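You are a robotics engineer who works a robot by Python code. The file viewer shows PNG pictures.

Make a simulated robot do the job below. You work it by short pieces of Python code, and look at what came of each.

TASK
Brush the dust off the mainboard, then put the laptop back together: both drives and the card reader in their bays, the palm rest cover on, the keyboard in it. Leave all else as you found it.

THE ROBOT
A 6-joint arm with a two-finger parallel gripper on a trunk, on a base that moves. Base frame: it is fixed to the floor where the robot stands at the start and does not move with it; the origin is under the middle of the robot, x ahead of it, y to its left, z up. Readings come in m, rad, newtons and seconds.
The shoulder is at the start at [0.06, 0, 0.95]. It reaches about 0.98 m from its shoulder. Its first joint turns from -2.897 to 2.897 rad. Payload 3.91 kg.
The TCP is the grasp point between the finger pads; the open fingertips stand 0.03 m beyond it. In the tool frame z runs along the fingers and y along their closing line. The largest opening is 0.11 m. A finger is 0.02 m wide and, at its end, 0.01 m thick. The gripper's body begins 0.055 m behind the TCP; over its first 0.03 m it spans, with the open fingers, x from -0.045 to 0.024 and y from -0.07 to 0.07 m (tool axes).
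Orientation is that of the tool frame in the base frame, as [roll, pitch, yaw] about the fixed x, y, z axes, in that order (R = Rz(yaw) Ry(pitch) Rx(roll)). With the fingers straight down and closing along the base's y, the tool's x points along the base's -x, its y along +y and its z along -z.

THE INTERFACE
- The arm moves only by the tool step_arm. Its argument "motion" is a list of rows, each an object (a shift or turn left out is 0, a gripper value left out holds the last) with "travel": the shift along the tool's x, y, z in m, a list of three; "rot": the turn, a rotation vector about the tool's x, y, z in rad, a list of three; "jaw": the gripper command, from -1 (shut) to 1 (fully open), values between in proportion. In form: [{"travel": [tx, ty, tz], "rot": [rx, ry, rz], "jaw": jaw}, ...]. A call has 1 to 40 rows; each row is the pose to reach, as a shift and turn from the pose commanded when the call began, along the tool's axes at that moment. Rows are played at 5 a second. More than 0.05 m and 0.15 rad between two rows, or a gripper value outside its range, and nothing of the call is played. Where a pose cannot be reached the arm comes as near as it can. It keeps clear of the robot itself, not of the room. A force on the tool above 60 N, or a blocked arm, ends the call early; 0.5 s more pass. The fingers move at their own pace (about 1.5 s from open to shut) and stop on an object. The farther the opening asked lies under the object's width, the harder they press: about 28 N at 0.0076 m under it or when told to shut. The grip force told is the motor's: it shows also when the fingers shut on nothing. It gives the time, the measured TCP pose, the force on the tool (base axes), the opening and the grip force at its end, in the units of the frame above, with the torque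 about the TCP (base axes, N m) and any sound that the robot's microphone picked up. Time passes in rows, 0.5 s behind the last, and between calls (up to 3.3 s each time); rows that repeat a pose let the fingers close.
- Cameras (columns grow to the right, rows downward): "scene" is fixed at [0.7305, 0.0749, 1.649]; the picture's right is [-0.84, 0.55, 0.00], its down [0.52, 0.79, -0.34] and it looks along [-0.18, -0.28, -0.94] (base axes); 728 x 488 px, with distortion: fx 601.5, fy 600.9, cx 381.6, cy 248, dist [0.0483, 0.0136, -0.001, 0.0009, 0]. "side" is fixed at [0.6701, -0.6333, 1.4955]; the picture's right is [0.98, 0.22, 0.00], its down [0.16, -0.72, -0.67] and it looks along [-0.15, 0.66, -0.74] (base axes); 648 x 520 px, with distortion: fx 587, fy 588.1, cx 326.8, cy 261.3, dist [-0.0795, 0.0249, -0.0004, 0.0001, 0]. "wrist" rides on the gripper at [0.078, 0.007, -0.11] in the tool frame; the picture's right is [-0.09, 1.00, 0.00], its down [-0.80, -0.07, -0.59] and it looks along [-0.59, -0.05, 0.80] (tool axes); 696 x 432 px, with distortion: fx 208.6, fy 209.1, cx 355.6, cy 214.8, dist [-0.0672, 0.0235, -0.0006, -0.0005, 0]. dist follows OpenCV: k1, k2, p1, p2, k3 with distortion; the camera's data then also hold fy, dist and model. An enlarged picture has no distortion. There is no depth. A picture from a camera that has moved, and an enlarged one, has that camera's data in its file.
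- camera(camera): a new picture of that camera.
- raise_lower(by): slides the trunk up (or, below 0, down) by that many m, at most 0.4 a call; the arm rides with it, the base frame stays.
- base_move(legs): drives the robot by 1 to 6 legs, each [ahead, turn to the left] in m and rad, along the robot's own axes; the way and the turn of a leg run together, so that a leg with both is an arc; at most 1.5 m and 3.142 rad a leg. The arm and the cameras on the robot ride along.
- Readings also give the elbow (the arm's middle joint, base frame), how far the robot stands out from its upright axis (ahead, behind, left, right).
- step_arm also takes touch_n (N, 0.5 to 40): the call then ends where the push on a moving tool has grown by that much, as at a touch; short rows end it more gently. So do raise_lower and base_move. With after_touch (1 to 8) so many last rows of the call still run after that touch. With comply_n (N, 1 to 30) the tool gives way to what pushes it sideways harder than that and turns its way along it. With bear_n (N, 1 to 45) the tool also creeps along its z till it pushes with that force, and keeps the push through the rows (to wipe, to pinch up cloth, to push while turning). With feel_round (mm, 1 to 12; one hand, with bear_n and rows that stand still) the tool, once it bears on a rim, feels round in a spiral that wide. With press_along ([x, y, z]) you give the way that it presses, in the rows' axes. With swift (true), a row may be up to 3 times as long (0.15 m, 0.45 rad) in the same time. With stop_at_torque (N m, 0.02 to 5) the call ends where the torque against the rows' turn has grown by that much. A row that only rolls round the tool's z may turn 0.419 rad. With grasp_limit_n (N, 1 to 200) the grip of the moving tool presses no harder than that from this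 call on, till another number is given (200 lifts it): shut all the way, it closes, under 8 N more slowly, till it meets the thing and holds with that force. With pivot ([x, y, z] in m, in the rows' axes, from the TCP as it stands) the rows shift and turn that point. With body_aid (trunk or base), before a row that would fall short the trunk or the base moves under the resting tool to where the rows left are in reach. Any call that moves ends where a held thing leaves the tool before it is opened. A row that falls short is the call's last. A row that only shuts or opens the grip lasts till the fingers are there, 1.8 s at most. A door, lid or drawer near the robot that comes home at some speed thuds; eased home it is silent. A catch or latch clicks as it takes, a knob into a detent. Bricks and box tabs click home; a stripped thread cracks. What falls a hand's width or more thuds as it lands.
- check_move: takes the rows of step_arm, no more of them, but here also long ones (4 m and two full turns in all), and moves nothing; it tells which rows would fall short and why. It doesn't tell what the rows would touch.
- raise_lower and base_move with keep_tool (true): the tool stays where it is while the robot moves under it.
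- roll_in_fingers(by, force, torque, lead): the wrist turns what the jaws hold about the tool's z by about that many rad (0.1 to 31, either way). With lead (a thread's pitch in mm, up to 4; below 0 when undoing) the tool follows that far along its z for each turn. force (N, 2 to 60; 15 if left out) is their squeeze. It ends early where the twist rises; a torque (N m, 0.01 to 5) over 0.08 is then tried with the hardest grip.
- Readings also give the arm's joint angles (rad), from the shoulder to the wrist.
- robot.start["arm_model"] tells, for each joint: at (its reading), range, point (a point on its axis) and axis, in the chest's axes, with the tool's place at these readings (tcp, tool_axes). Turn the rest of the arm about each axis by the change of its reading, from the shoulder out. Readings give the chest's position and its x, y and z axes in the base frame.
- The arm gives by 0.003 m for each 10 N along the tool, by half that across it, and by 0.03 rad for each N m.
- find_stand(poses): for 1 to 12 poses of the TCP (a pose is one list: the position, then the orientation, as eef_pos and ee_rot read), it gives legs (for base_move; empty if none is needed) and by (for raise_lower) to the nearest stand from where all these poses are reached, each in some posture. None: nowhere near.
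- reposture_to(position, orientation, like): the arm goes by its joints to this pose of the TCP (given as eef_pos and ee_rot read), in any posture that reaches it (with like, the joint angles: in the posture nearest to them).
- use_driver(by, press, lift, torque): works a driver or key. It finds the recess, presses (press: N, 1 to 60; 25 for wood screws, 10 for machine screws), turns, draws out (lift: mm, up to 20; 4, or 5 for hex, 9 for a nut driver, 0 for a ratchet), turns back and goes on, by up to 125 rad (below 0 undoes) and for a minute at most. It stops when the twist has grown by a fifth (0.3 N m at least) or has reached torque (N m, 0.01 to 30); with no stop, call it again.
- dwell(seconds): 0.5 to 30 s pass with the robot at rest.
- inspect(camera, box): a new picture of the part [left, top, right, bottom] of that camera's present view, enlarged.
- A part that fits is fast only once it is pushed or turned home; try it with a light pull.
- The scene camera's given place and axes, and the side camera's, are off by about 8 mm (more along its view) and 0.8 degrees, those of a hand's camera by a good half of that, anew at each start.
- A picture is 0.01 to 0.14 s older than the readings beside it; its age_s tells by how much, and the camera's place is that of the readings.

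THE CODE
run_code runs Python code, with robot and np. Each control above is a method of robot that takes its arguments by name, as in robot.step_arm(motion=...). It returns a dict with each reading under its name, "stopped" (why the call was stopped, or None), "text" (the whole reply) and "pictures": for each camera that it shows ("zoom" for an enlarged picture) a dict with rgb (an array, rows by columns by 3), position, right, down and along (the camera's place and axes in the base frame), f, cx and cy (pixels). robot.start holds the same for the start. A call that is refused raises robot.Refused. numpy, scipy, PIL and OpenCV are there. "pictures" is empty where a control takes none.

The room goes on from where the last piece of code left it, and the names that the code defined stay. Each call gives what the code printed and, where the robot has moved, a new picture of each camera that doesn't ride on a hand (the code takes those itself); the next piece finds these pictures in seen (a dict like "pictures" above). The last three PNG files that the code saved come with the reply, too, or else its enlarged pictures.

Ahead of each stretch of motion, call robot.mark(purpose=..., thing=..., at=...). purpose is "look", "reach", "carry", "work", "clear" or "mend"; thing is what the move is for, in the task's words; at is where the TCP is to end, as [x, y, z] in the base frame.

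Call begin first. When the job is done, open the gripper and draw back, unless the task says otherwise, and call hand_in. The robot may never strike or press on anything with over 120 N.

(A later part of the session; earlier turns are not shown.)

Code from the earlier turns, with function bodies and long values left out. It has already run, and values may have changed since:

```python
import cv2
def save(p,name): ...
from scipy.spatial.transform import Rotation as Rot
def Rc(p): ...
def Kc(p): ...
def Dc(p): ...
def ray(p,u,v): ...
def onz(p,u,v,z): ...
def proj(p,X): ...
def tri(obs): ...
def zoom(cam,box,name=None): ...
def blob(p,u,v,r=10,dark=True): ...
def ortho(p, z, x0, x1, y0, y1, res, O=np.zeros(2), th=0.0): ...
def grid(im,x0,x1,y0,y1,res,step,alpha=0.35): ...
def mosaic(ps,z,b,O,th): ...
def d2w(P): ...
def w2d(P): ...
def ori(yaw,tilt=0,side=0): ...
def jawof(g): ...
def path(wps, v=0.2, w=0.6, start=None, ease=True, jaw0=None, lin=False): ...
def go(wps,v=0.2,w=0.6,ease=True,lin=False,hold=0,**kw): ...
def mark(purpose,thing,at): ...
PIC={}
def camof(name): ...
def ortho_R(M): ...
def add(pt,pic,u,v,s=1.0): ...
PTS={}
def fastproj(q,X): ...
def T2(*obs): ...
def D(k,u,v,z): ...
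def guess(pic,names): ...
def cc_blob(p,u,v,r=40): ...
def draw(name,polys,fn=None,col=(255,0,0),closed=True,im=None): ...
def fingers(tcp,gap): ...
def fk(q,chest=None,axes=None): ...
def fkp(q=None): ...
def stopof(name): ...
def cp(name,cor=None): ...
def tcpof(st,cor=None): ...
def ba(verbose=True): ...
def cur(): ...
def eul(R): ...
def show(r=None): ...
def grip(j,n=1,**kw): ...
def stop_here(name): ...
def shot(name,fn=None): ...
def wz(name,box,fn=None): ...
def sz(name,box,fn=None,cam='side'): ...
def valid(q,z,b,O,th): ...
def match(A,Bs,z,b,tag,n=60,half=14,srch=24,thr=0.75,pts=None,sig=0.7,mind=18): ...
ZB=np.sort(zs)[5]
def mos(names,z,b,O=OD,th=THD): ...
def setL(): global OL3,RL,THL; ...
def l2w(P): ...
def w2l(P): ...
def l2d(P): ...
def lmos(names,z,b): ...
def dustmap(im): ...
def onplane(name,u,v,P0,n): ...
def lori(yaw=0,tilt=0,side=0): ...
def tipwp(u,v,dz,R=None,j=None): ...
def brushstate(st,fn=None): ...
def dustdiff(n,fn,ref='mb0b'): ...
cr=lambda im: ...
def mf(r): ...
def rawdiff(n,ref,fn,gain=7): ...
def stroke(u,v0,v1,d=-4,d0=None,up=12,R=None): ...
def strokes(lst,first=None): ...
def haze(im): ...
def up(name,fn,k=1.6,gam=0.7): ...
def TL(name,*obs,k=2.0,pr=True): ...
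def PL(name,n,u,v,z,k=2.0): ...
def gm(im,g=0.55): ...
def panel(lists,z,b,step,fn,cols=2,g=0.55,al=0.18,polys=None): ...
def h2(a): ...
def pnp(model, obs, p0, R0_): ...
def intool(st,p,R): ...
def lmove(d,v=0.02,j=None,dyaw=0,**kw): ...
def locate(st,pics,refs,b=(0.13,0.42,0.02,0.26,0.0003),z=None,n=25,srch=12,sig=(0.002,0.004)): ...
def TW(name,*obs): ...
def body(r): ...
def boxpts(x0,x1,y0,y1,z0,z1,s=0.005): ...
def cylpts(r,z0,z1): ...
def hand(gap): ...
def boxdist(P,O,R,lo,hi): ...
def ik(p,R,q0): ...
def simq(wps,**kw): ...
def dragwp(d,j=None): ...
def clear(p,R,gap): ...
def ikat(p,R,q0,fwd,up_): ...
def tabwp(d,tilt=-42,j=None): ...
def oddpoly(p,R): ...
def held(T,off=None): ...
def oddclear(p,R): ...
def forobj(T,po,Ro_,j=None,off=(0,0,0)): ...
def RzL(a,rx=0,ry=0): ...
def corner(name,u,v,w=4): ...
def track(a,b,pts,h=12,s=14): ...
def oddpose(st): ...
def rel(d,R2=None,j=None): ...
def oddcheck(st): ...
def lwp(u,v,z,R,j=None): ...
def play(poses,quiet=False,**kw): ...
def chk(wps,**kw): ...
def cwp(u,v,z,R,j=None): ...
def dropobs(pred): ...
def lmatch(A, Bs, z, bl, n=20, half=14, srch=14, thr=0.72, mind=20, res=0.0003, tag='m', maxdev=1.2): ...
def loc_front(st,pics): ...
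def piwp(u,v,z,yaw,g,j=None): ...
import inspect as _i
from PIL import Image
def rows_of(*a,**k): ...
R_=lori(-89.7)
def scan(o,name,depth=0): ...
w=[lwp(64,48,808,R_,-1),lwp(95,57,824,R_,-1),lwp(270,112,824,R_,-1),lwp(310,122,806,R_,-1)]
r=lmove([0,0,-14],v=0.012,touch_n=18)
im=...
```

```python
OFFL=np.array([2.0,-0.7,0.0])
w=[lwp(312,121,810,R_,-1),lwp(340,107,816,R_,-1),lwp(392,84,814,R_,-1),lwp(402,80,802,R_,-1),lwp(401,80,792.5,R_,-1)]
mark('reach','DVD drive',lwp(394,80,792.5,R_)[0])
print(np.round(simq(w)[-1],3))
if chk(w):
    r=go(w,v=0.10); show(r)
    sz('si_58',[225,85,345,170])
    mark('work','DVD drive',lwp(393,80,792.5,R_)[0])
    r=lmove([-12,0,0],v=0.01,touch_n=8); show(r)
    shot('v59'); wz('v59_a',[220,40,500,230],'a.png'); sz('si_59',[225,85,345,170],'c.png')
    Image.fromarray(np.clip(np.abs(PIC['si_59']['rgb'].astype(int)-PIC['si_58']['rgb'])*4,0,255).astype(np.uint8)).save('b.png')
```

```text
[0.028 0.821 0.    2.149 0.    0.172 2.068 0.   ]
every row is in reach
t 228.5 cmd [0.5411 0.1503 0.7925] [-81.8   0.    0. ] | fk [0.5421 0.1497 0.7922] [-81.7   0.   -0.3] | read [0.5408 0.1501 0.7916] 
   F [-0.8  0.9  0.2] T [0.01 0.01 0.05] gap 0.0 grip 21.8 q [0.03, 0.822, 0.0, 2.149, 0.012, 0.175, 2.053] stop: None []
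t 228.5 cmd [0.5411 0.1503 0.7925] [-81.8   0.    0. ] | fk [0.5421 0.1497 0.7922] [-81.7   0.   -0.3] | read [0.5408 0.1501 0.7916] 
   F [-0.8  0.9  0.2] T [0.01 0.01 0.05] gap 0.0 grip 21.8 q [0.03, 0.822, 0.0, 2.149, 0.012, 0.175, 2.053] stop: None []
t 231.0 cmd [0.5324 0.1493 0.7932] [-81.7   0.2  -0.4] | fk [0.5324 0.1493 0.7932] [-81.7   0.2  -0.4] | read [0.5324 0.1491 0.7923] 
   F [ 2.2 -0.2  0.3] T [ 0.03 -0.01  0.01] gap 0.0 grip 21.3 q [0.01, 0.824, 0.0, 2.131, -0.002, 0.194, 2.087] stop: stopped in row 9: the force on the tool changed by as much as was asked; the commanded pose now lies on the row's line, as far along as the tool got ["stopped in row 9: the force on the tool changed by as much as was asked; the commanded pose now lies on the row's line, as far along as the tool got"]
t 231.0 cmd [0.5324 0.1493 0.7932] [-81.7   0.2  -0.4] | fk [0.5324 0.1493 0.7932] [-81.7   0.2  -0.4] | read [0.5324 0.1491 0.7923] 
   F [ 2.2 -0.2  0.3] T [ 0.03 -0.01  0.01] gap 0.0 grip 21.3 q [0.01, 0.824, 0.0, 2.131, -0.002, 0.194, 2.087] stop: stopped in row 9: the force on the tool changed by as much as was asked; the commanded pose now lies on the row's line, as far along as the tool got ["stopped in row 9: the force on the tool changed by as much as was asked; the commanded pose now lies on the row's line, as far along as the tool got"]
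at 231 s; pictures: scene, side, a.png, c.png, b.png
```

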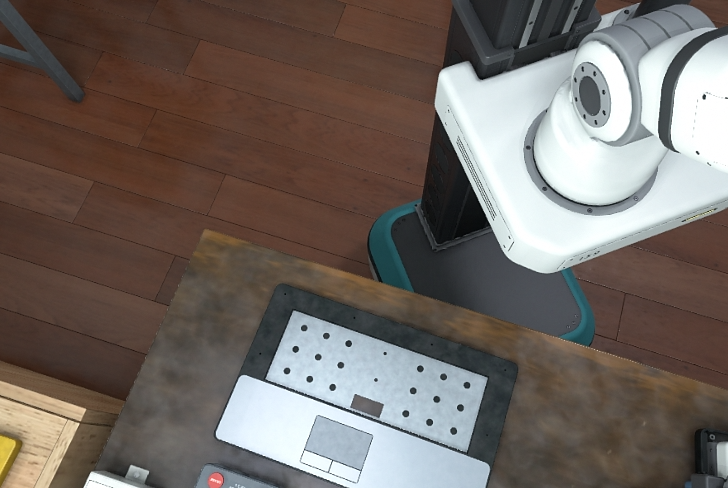

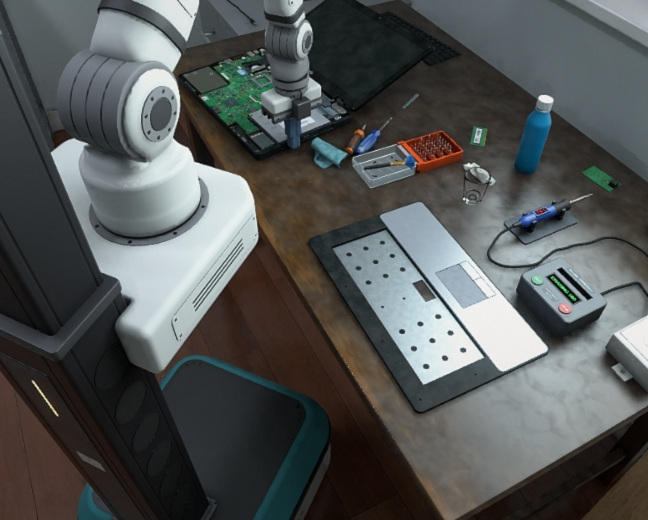

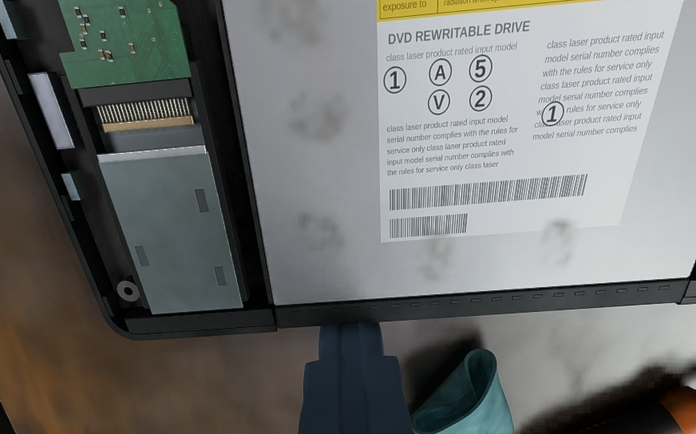

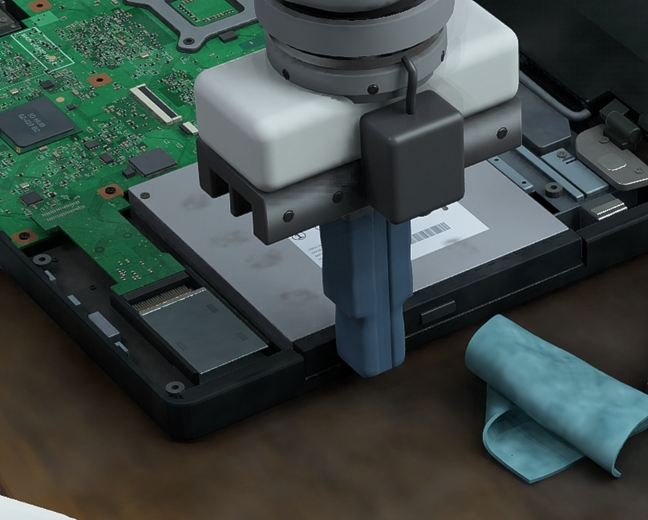

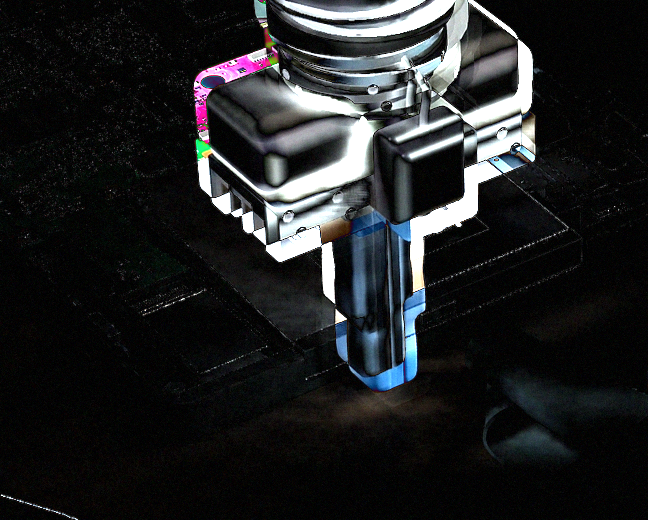

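```python
sz('sc_p1',[205,275,525,488],'a.png',cam='scene')
sz('sc_p2',[310,380,430,460],cam='scene')
sz('sc_p3',[300,408,420,488],cam='scene')
sz('si_p1',[300,195,560,420],'b.png')
sz('si_p2',[400,250,510,330],'c.png')
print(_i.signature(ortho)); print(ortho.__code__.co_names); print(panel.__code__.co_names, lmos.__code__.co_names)
for k in ['h1','h2','h3','h4','h5','h6']+['H%d'%i for i in range(20)]:
    print(k,np.round(w2d(PTS[k])*1000,1))
```

```text
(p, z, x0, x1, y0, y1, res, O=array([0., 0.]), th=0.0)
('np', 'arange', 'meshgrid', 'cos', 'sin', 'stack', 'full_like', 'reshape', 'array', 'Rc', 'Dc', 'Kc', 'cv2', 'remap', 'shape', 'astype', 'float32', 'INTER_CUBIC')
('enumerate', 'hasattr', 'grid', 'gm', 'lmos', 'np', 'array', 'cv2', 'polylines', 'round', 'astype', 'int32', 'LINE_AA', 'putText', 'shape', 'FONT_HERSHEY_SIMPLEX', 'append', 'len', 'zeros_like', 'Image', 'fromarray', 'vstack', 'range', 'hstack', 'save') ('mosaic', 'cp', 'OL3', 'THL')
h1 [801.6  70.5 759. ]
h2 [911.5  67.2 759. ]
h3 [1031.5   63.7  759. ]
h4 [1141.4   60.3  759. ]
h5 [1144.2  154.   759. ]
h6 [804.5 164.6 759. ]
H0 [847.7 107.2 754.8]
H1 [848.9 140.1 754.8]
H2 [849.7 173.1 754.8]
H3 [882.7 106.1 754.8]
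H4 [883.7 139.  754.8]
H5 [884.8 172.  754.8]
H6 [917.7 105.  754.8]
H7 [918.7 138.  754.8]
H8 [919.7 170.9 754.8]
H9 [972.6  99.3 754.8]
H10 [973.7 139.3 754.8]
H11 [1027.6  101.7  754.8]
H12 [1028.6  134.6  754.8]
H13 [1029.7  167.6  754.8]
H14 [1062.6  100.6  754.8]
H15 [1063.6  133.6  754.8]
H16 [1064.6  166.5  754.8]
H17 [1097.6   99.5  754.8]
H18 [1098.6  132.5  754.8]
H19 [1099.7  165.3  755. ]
at 231 s; pictures: a.png, b.png, c.png
```

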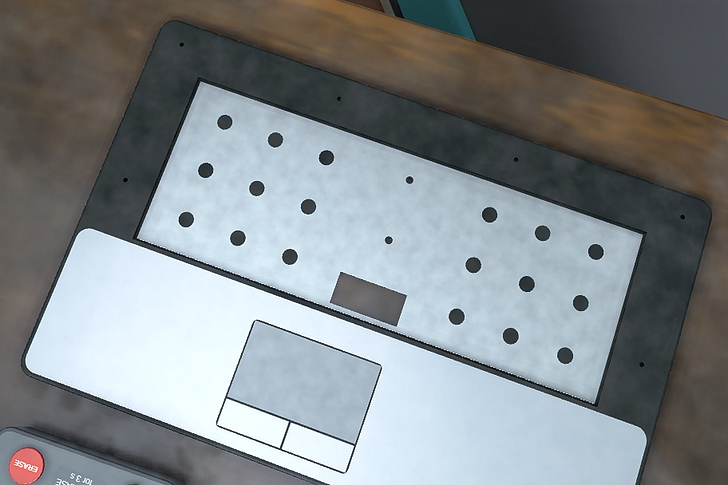

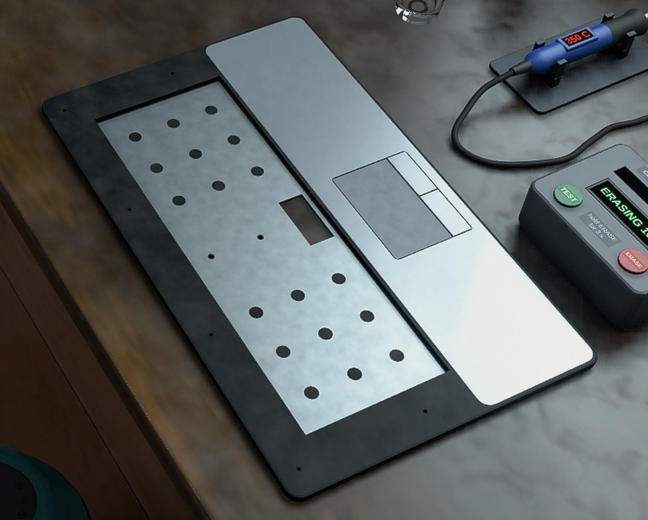

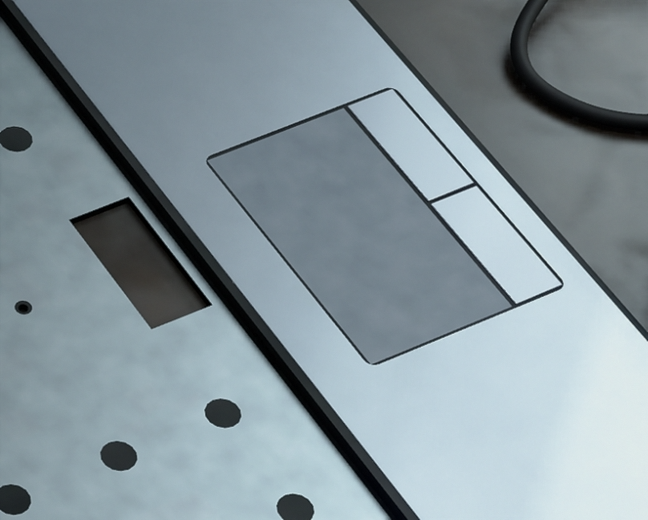

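```python
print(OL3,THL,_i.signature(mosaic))
def fpanel(O,th,*a,**k):
    global OL3,THL
    s=(OL3,THL); OL3,THL=O,th
    try: return panel(*a,**k)
    finally: OL3,THL=s
dv=PTS['h1']-PTS['h4']; THP=np.arctan2(dv[1],dv[0])
RP=Rot.from_euler('z',THP).as_matrix()
mid=(PTS['h1']+PTS['h4'])/2
OP=mid-RP@np.array([0.1925,0.230,0]); OP[2]=0
def w2p(x): return RP.T@(np.asarray(x)-OP)
def p2w(x): return OP+RP@np.asarray(x)
print(np.degrees(THP),np.degrees(THL))
for k in ['h1','h2','h3','h4','h5','h6','H0','H2','H9','H10','H17','H19']: print(k,np.round(w2p(PTS[k])*1000,1))
OPx=OP[:len(OL3)]
fpanel(OPx,THP,[['sc_p1'],['si_p1']],0.759,(-0.015,0.40,-0.02,0.255,0.0004),0.02,'a.png',cols=1)
fpanel(OPx,THP,[['sc_p1','sc_p2','sc_p3'],['si_p1','si_p2'],['v1_pr'],['v2_pr']],0.759,(0.15,0.235,-0.02,0.135,0.0002),0.01,'b.png',cols=4)
fpanel(OPx,THP,[['sc_p1','sc_p2','sc_p3'],['si_p1','si_p2'],['v1_pr'],['v2_pr']],0.7548,(0.15,0.235,-0.02,0.135,0.0002),0.01,'c.png',cols=4)
```

```text
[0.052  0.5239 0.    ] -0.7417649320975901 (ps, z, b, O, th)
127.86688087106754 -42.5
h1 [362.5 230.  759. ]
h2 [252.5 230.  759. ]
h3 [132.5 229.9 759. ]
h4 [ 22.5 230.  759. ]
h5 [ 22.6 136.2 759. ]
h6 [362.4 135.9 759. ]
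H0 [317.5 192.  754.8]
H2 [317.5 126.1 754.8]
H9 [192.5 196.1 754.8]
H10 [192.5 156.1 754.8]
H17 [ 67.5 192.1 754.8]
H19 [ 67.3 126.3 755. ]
at 231 s; pictures: a.png, b.png, c.png
```

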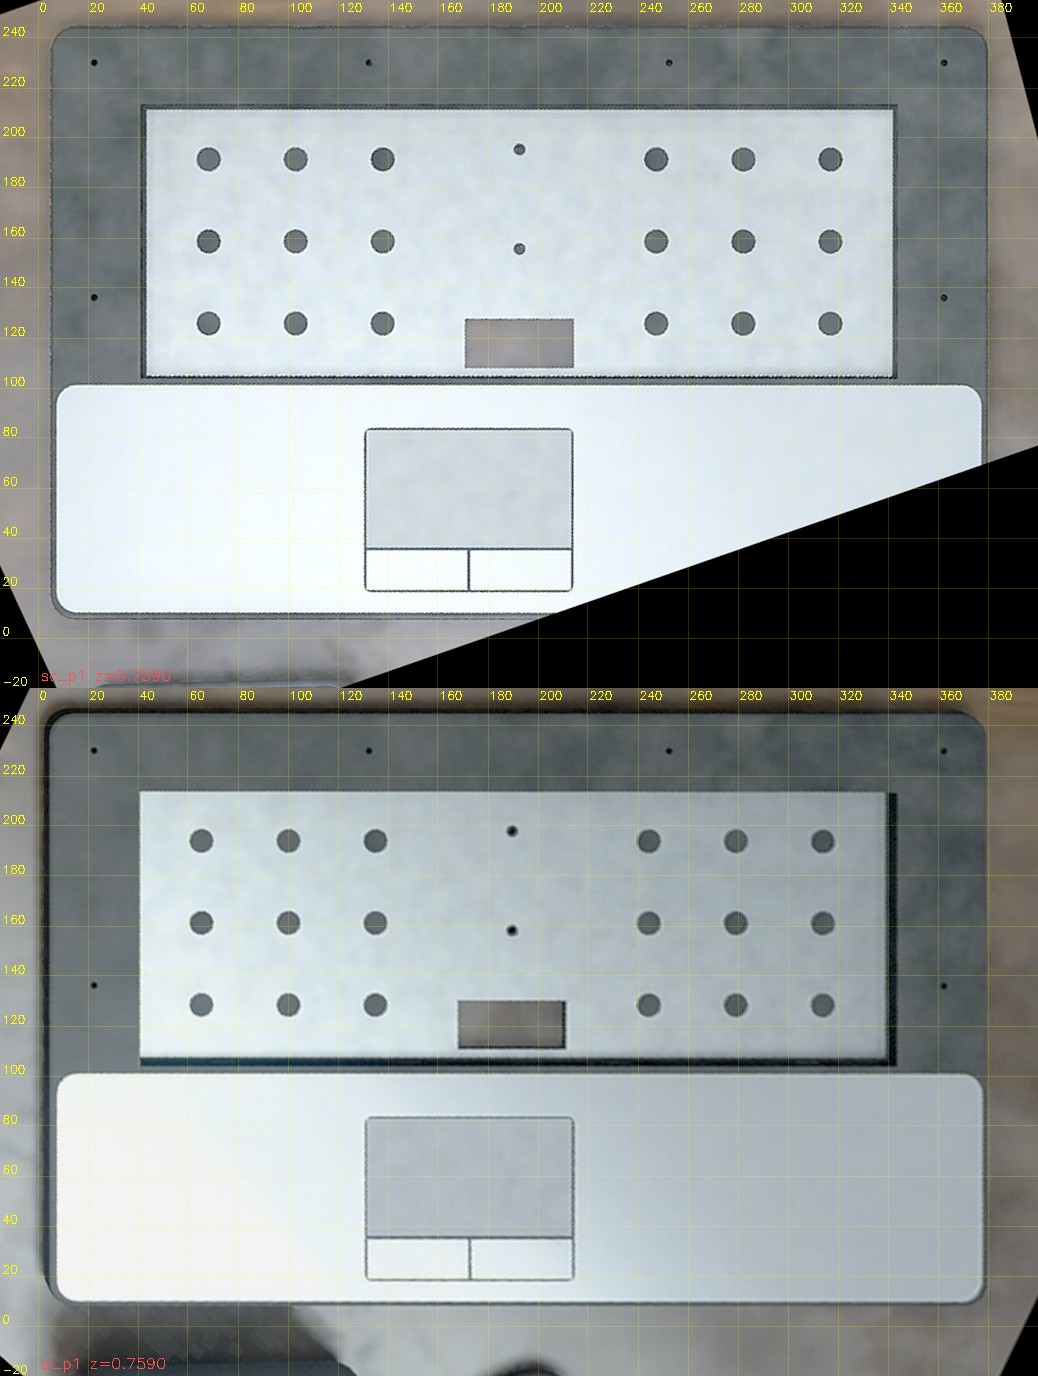

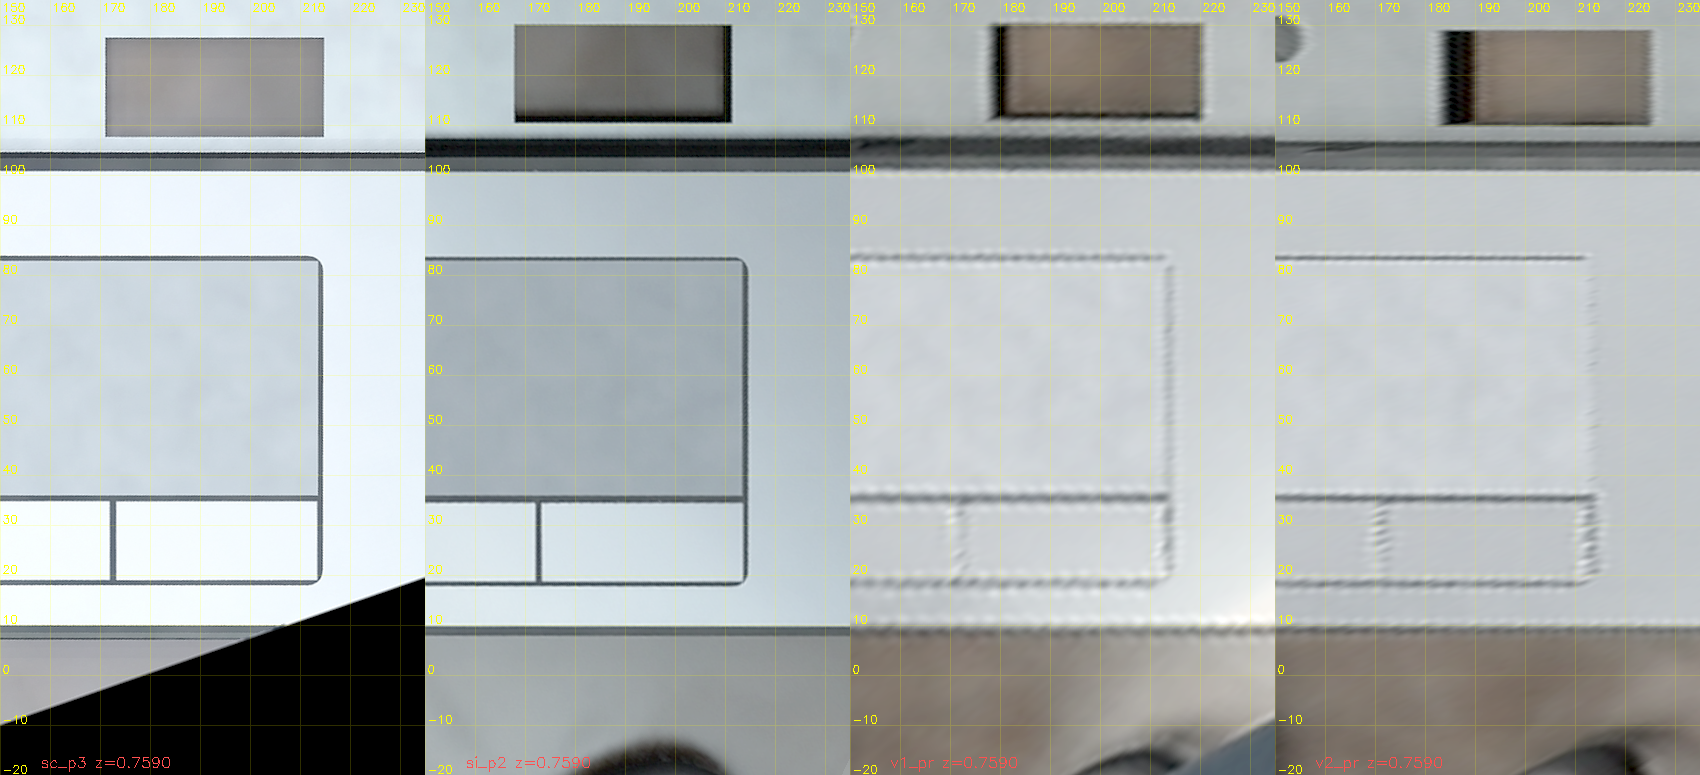

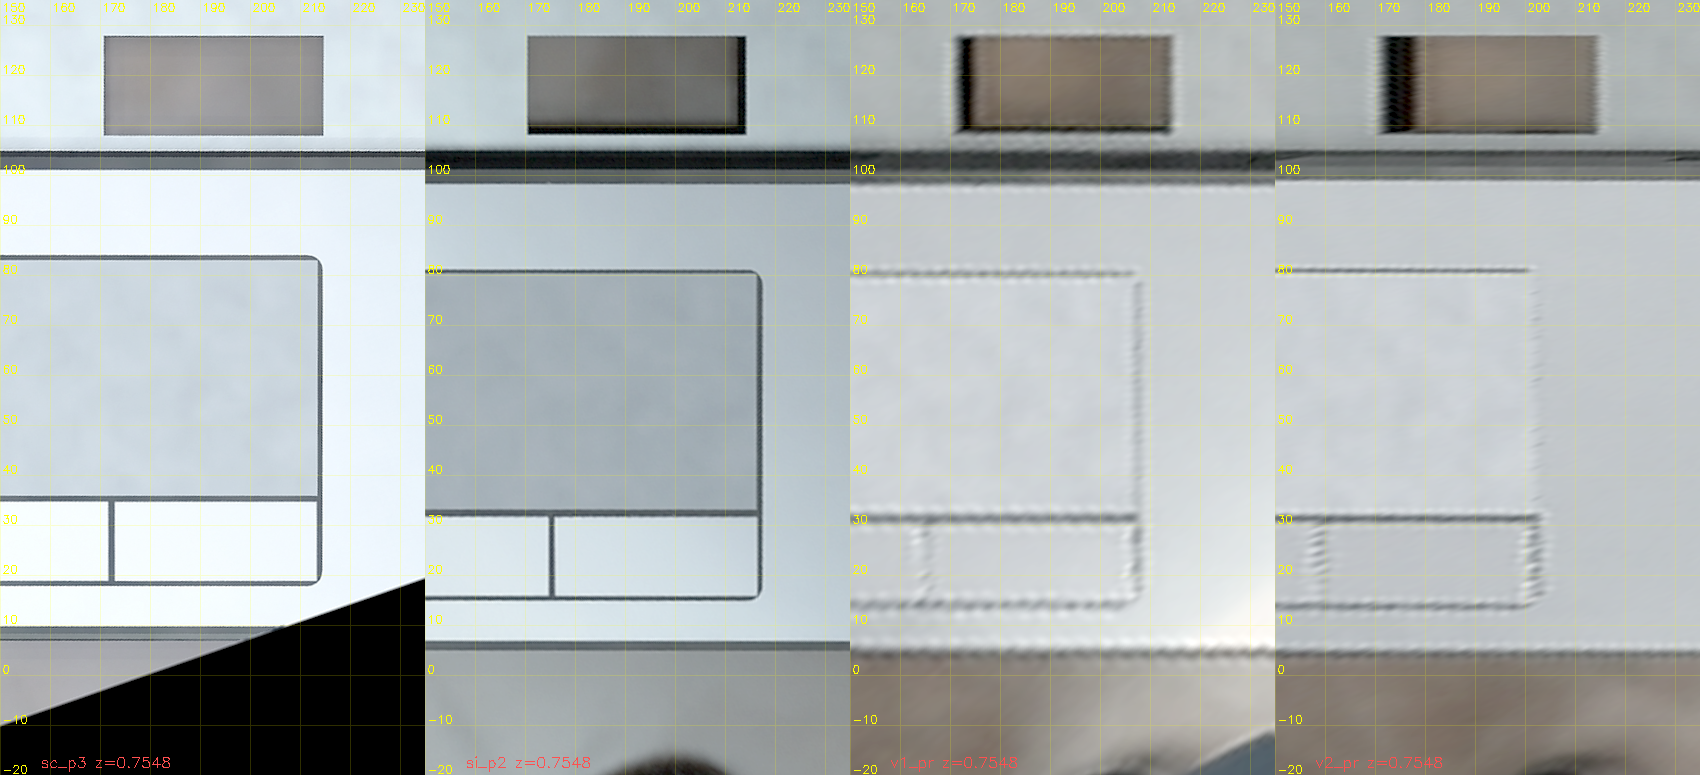

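```python
sz('si_rr',[315,80,375,128]); sz('si_rl',[232,38,292,86]); sz('si_fl',[172,58,232,106]); sz('si_fr',[228,122,288,170])
panel([['v21_hd'],['v14_lap'],['v12_hinge'],['si_rl'],['v23_lap'],['v22_mb2']],0.7715,(-0.01,0.10,0.19,0.27,0.0002),0.01,'a.png',cols=3)
panel([['v33_r','v33_o'],['v32_r','v32_o'],['v57','v57_a'],['si_rr'],['v36_a'],['v23_lap']],0.7715,(0.29,0.40,0.19,0.27,0.0002),0.01,'b.png',cols=3)
panel([['v54_a'],['v14_lap'],['si_fl'],['v21_hd'],['v11_bay'],['v17_hd']],0.7715,(-0.01,0.10,-0.02,0.06,0.0002),0.01,'c.png',cols=3)
```

```text
at 231 s; pictures: a.png, b.png, c.png
```

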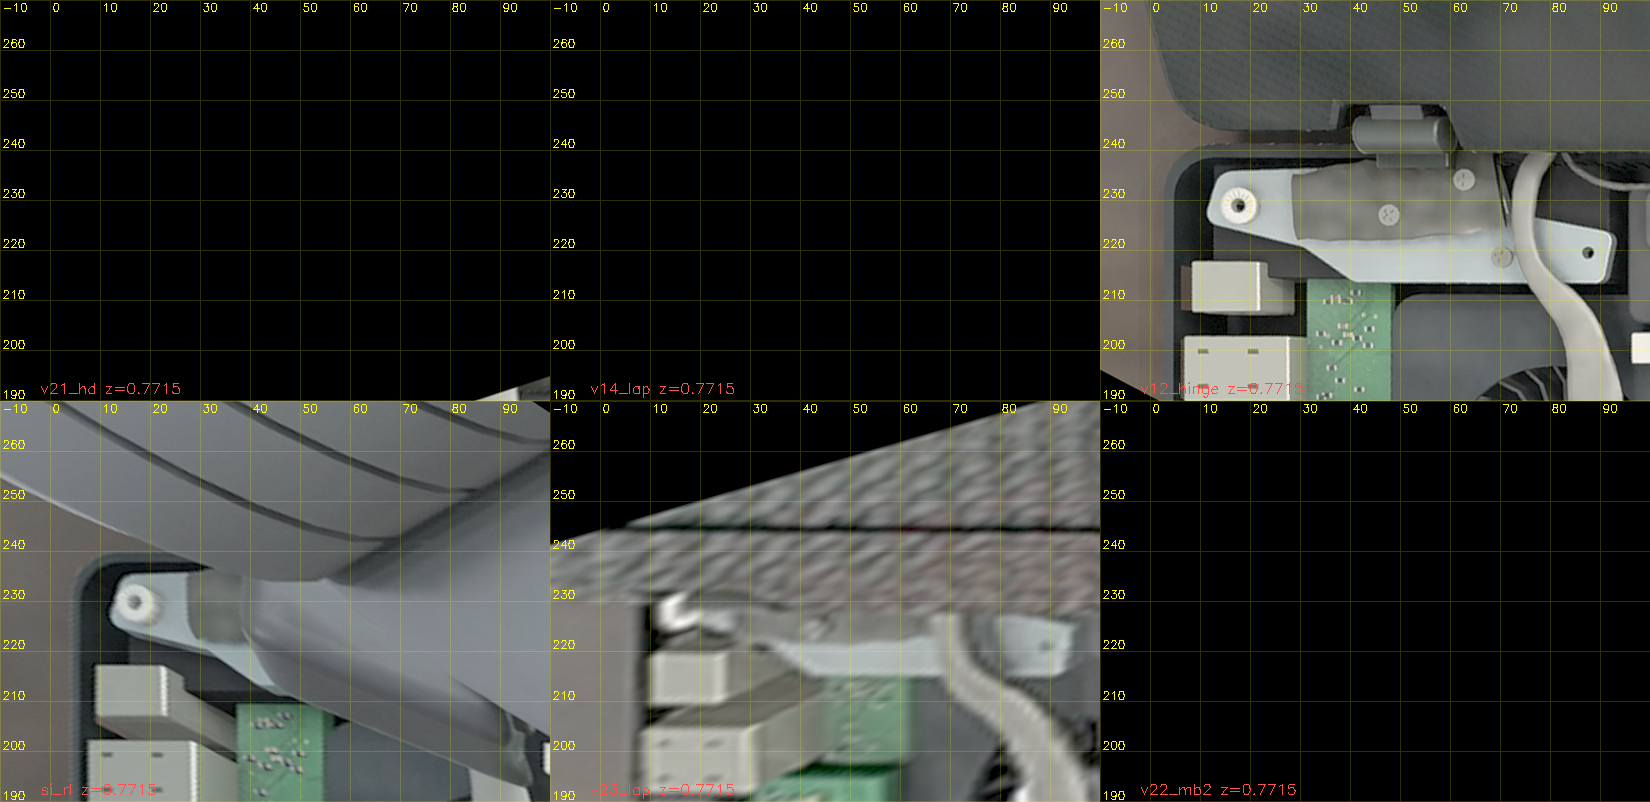

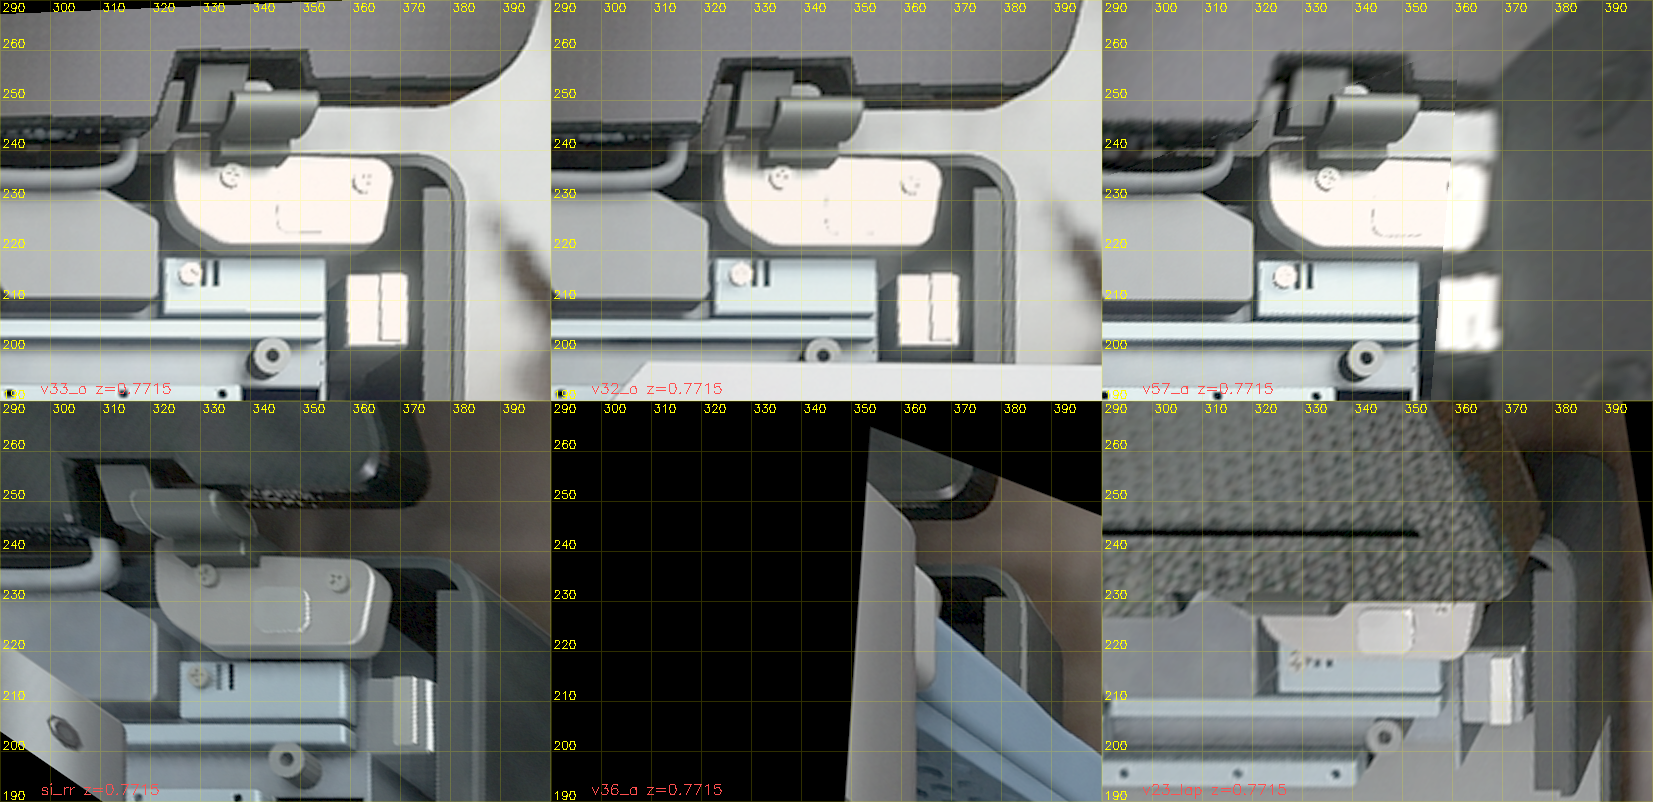

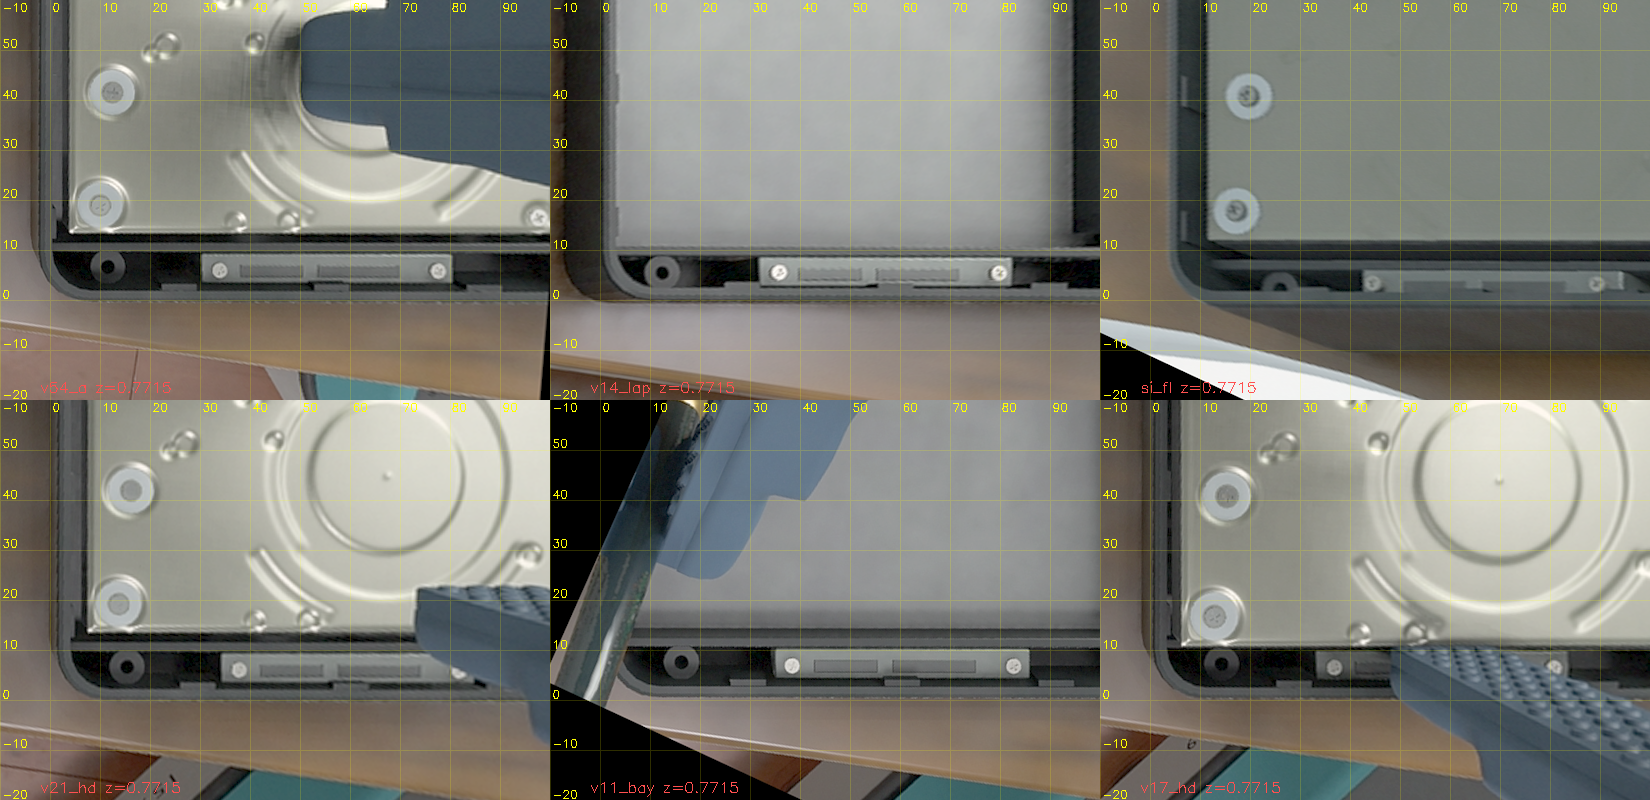

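```python
sz('si_pa',[385,375,445,423],'a.png'); sz('si_pb',[298,222,358,270]); sz('si_pc',[495,325,555,373])
sz('sc_pa',[262,275,332,322],cam='scene'); sz('sc_pb',[465,345,535,392],cam='scene'); sz('sc_pc',[205,410,275,457],cam='scene')
def gmv(n,g=0.55): return (255*(PIC[n]['rgb']/255.)**g).astype(np.uint8)
Image.fromarray(np.hstack([gmv('si_pa'),gmv('si_pb'),gmv('si_pc')])).save('a.png')
Image.fromarray(np.hstack([gmv('sc_pa'),gmv('sc_pb')])).save('b.png')
Image.fromarray(np.vstack([np.hstack([gmv('v2_pr'),gmv('v1_pr')]),np.hstack([gmv('v31_pr'),gmv('v12_pr')])])).save('c.png')
```

```text
at 231 s; pictures: a.png, b.png, c.png
```

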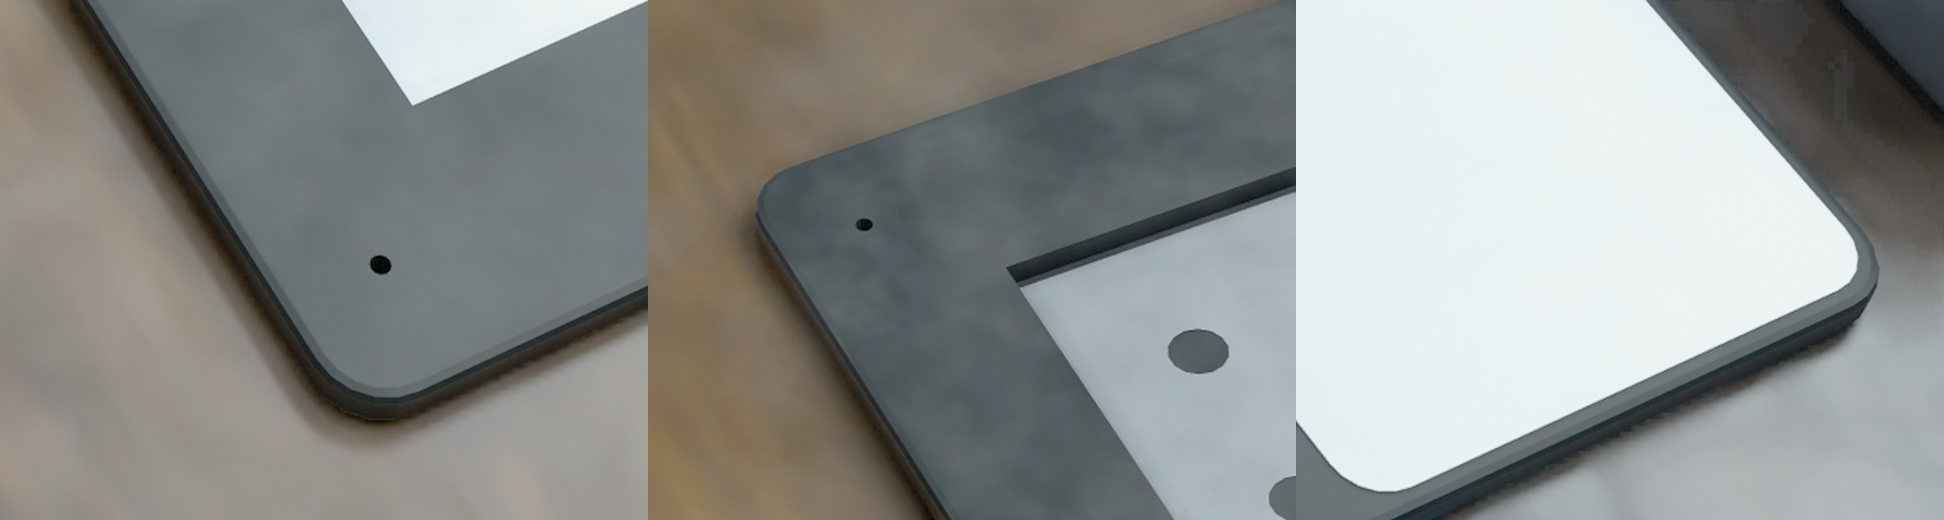

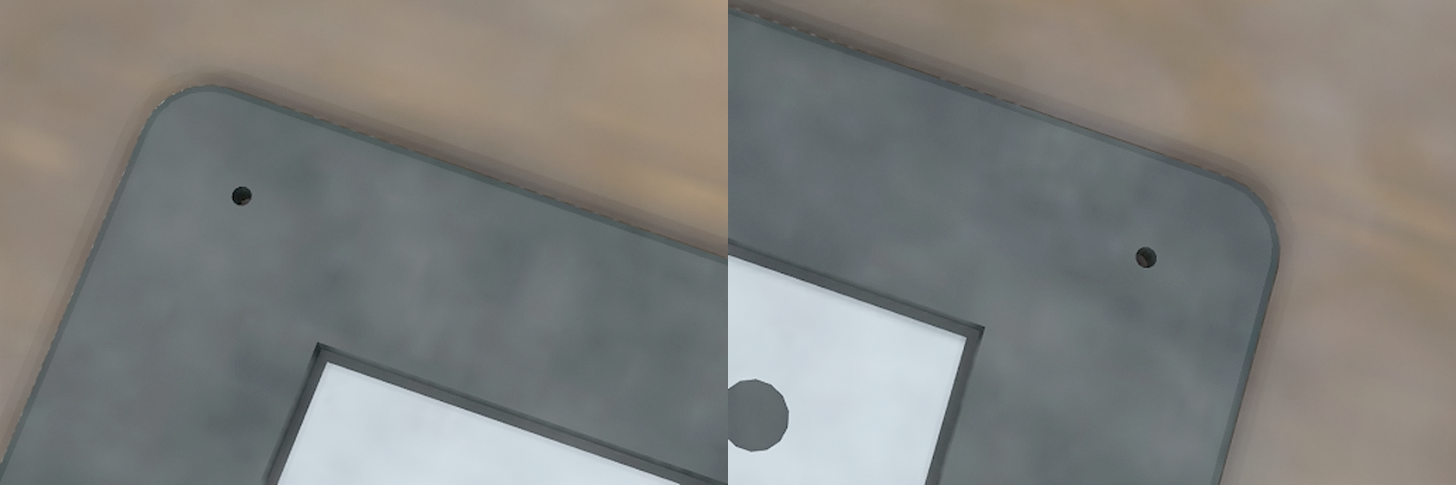

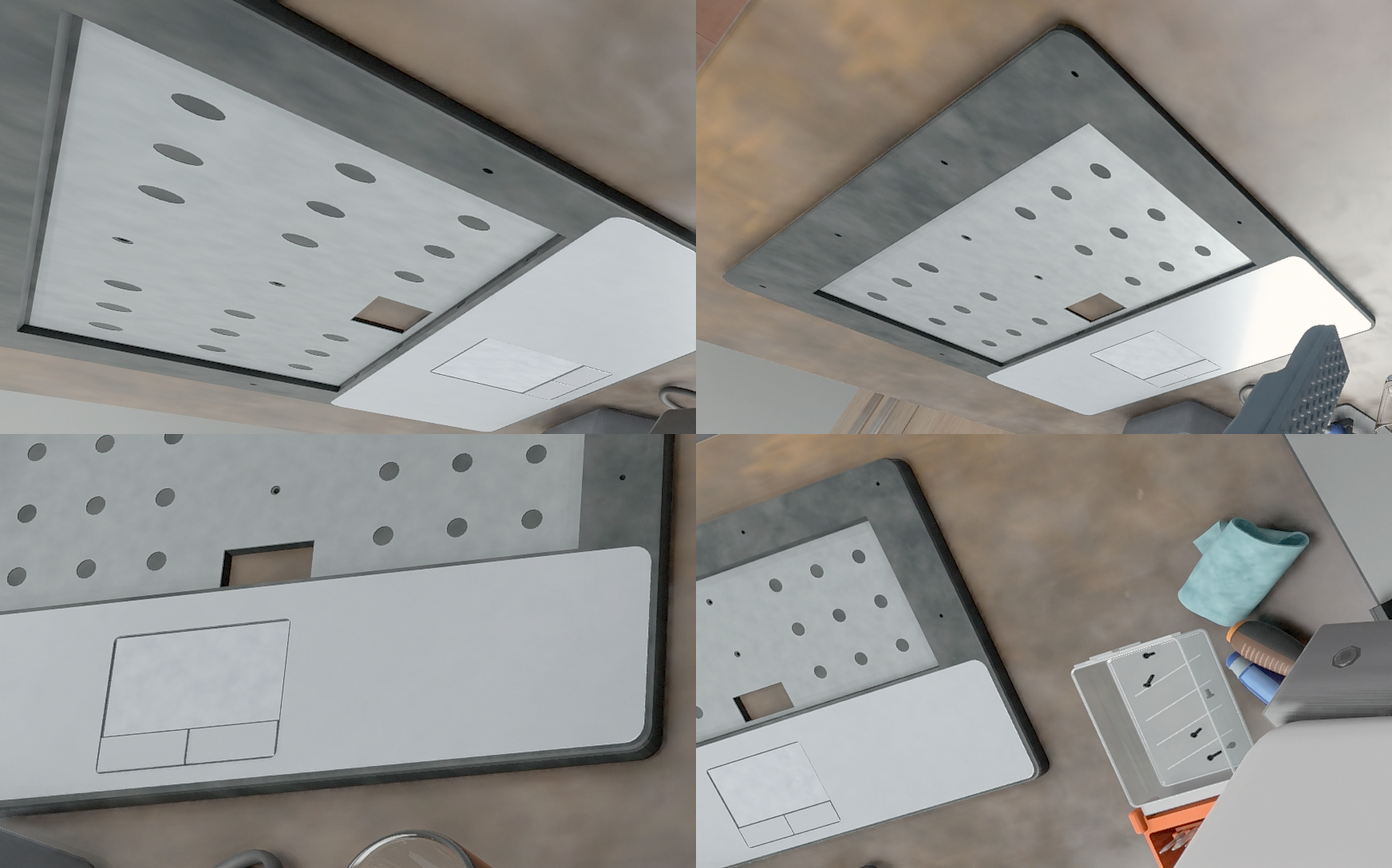

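```python
sz('si_ob',[440,85,640,245],'a.png')
sz('si_ob2',[490,190,648,400],'b.png')
Image.fromarray(np.hstack([gmv('si_ob',0.7),gmv('si_ob2',0.7)])).save('a.png')
nm=[k for k in ['v1','v2','v3','v4','v4_tray','v4_pr','v12','v13','v31','v31_pr','v28','v26_sd'] if k in PIC]
ims=[cv2.resize(gmv(k,0.7),(464,288)) for k in nm]
while len(ims)%4: ims.append(ims[0]*0)
for k,im in zip(nm,ims): cv2.putText(im,k,(5,20),0,0.7,(255,255,0),2)
Image.fromarray(np.vstack([np.hstack(ims[i:i+4]) for i in range(0,len(ims),4)])).save('b.png')
```

```text
at 231 s; pictures: a.png, b.png
```

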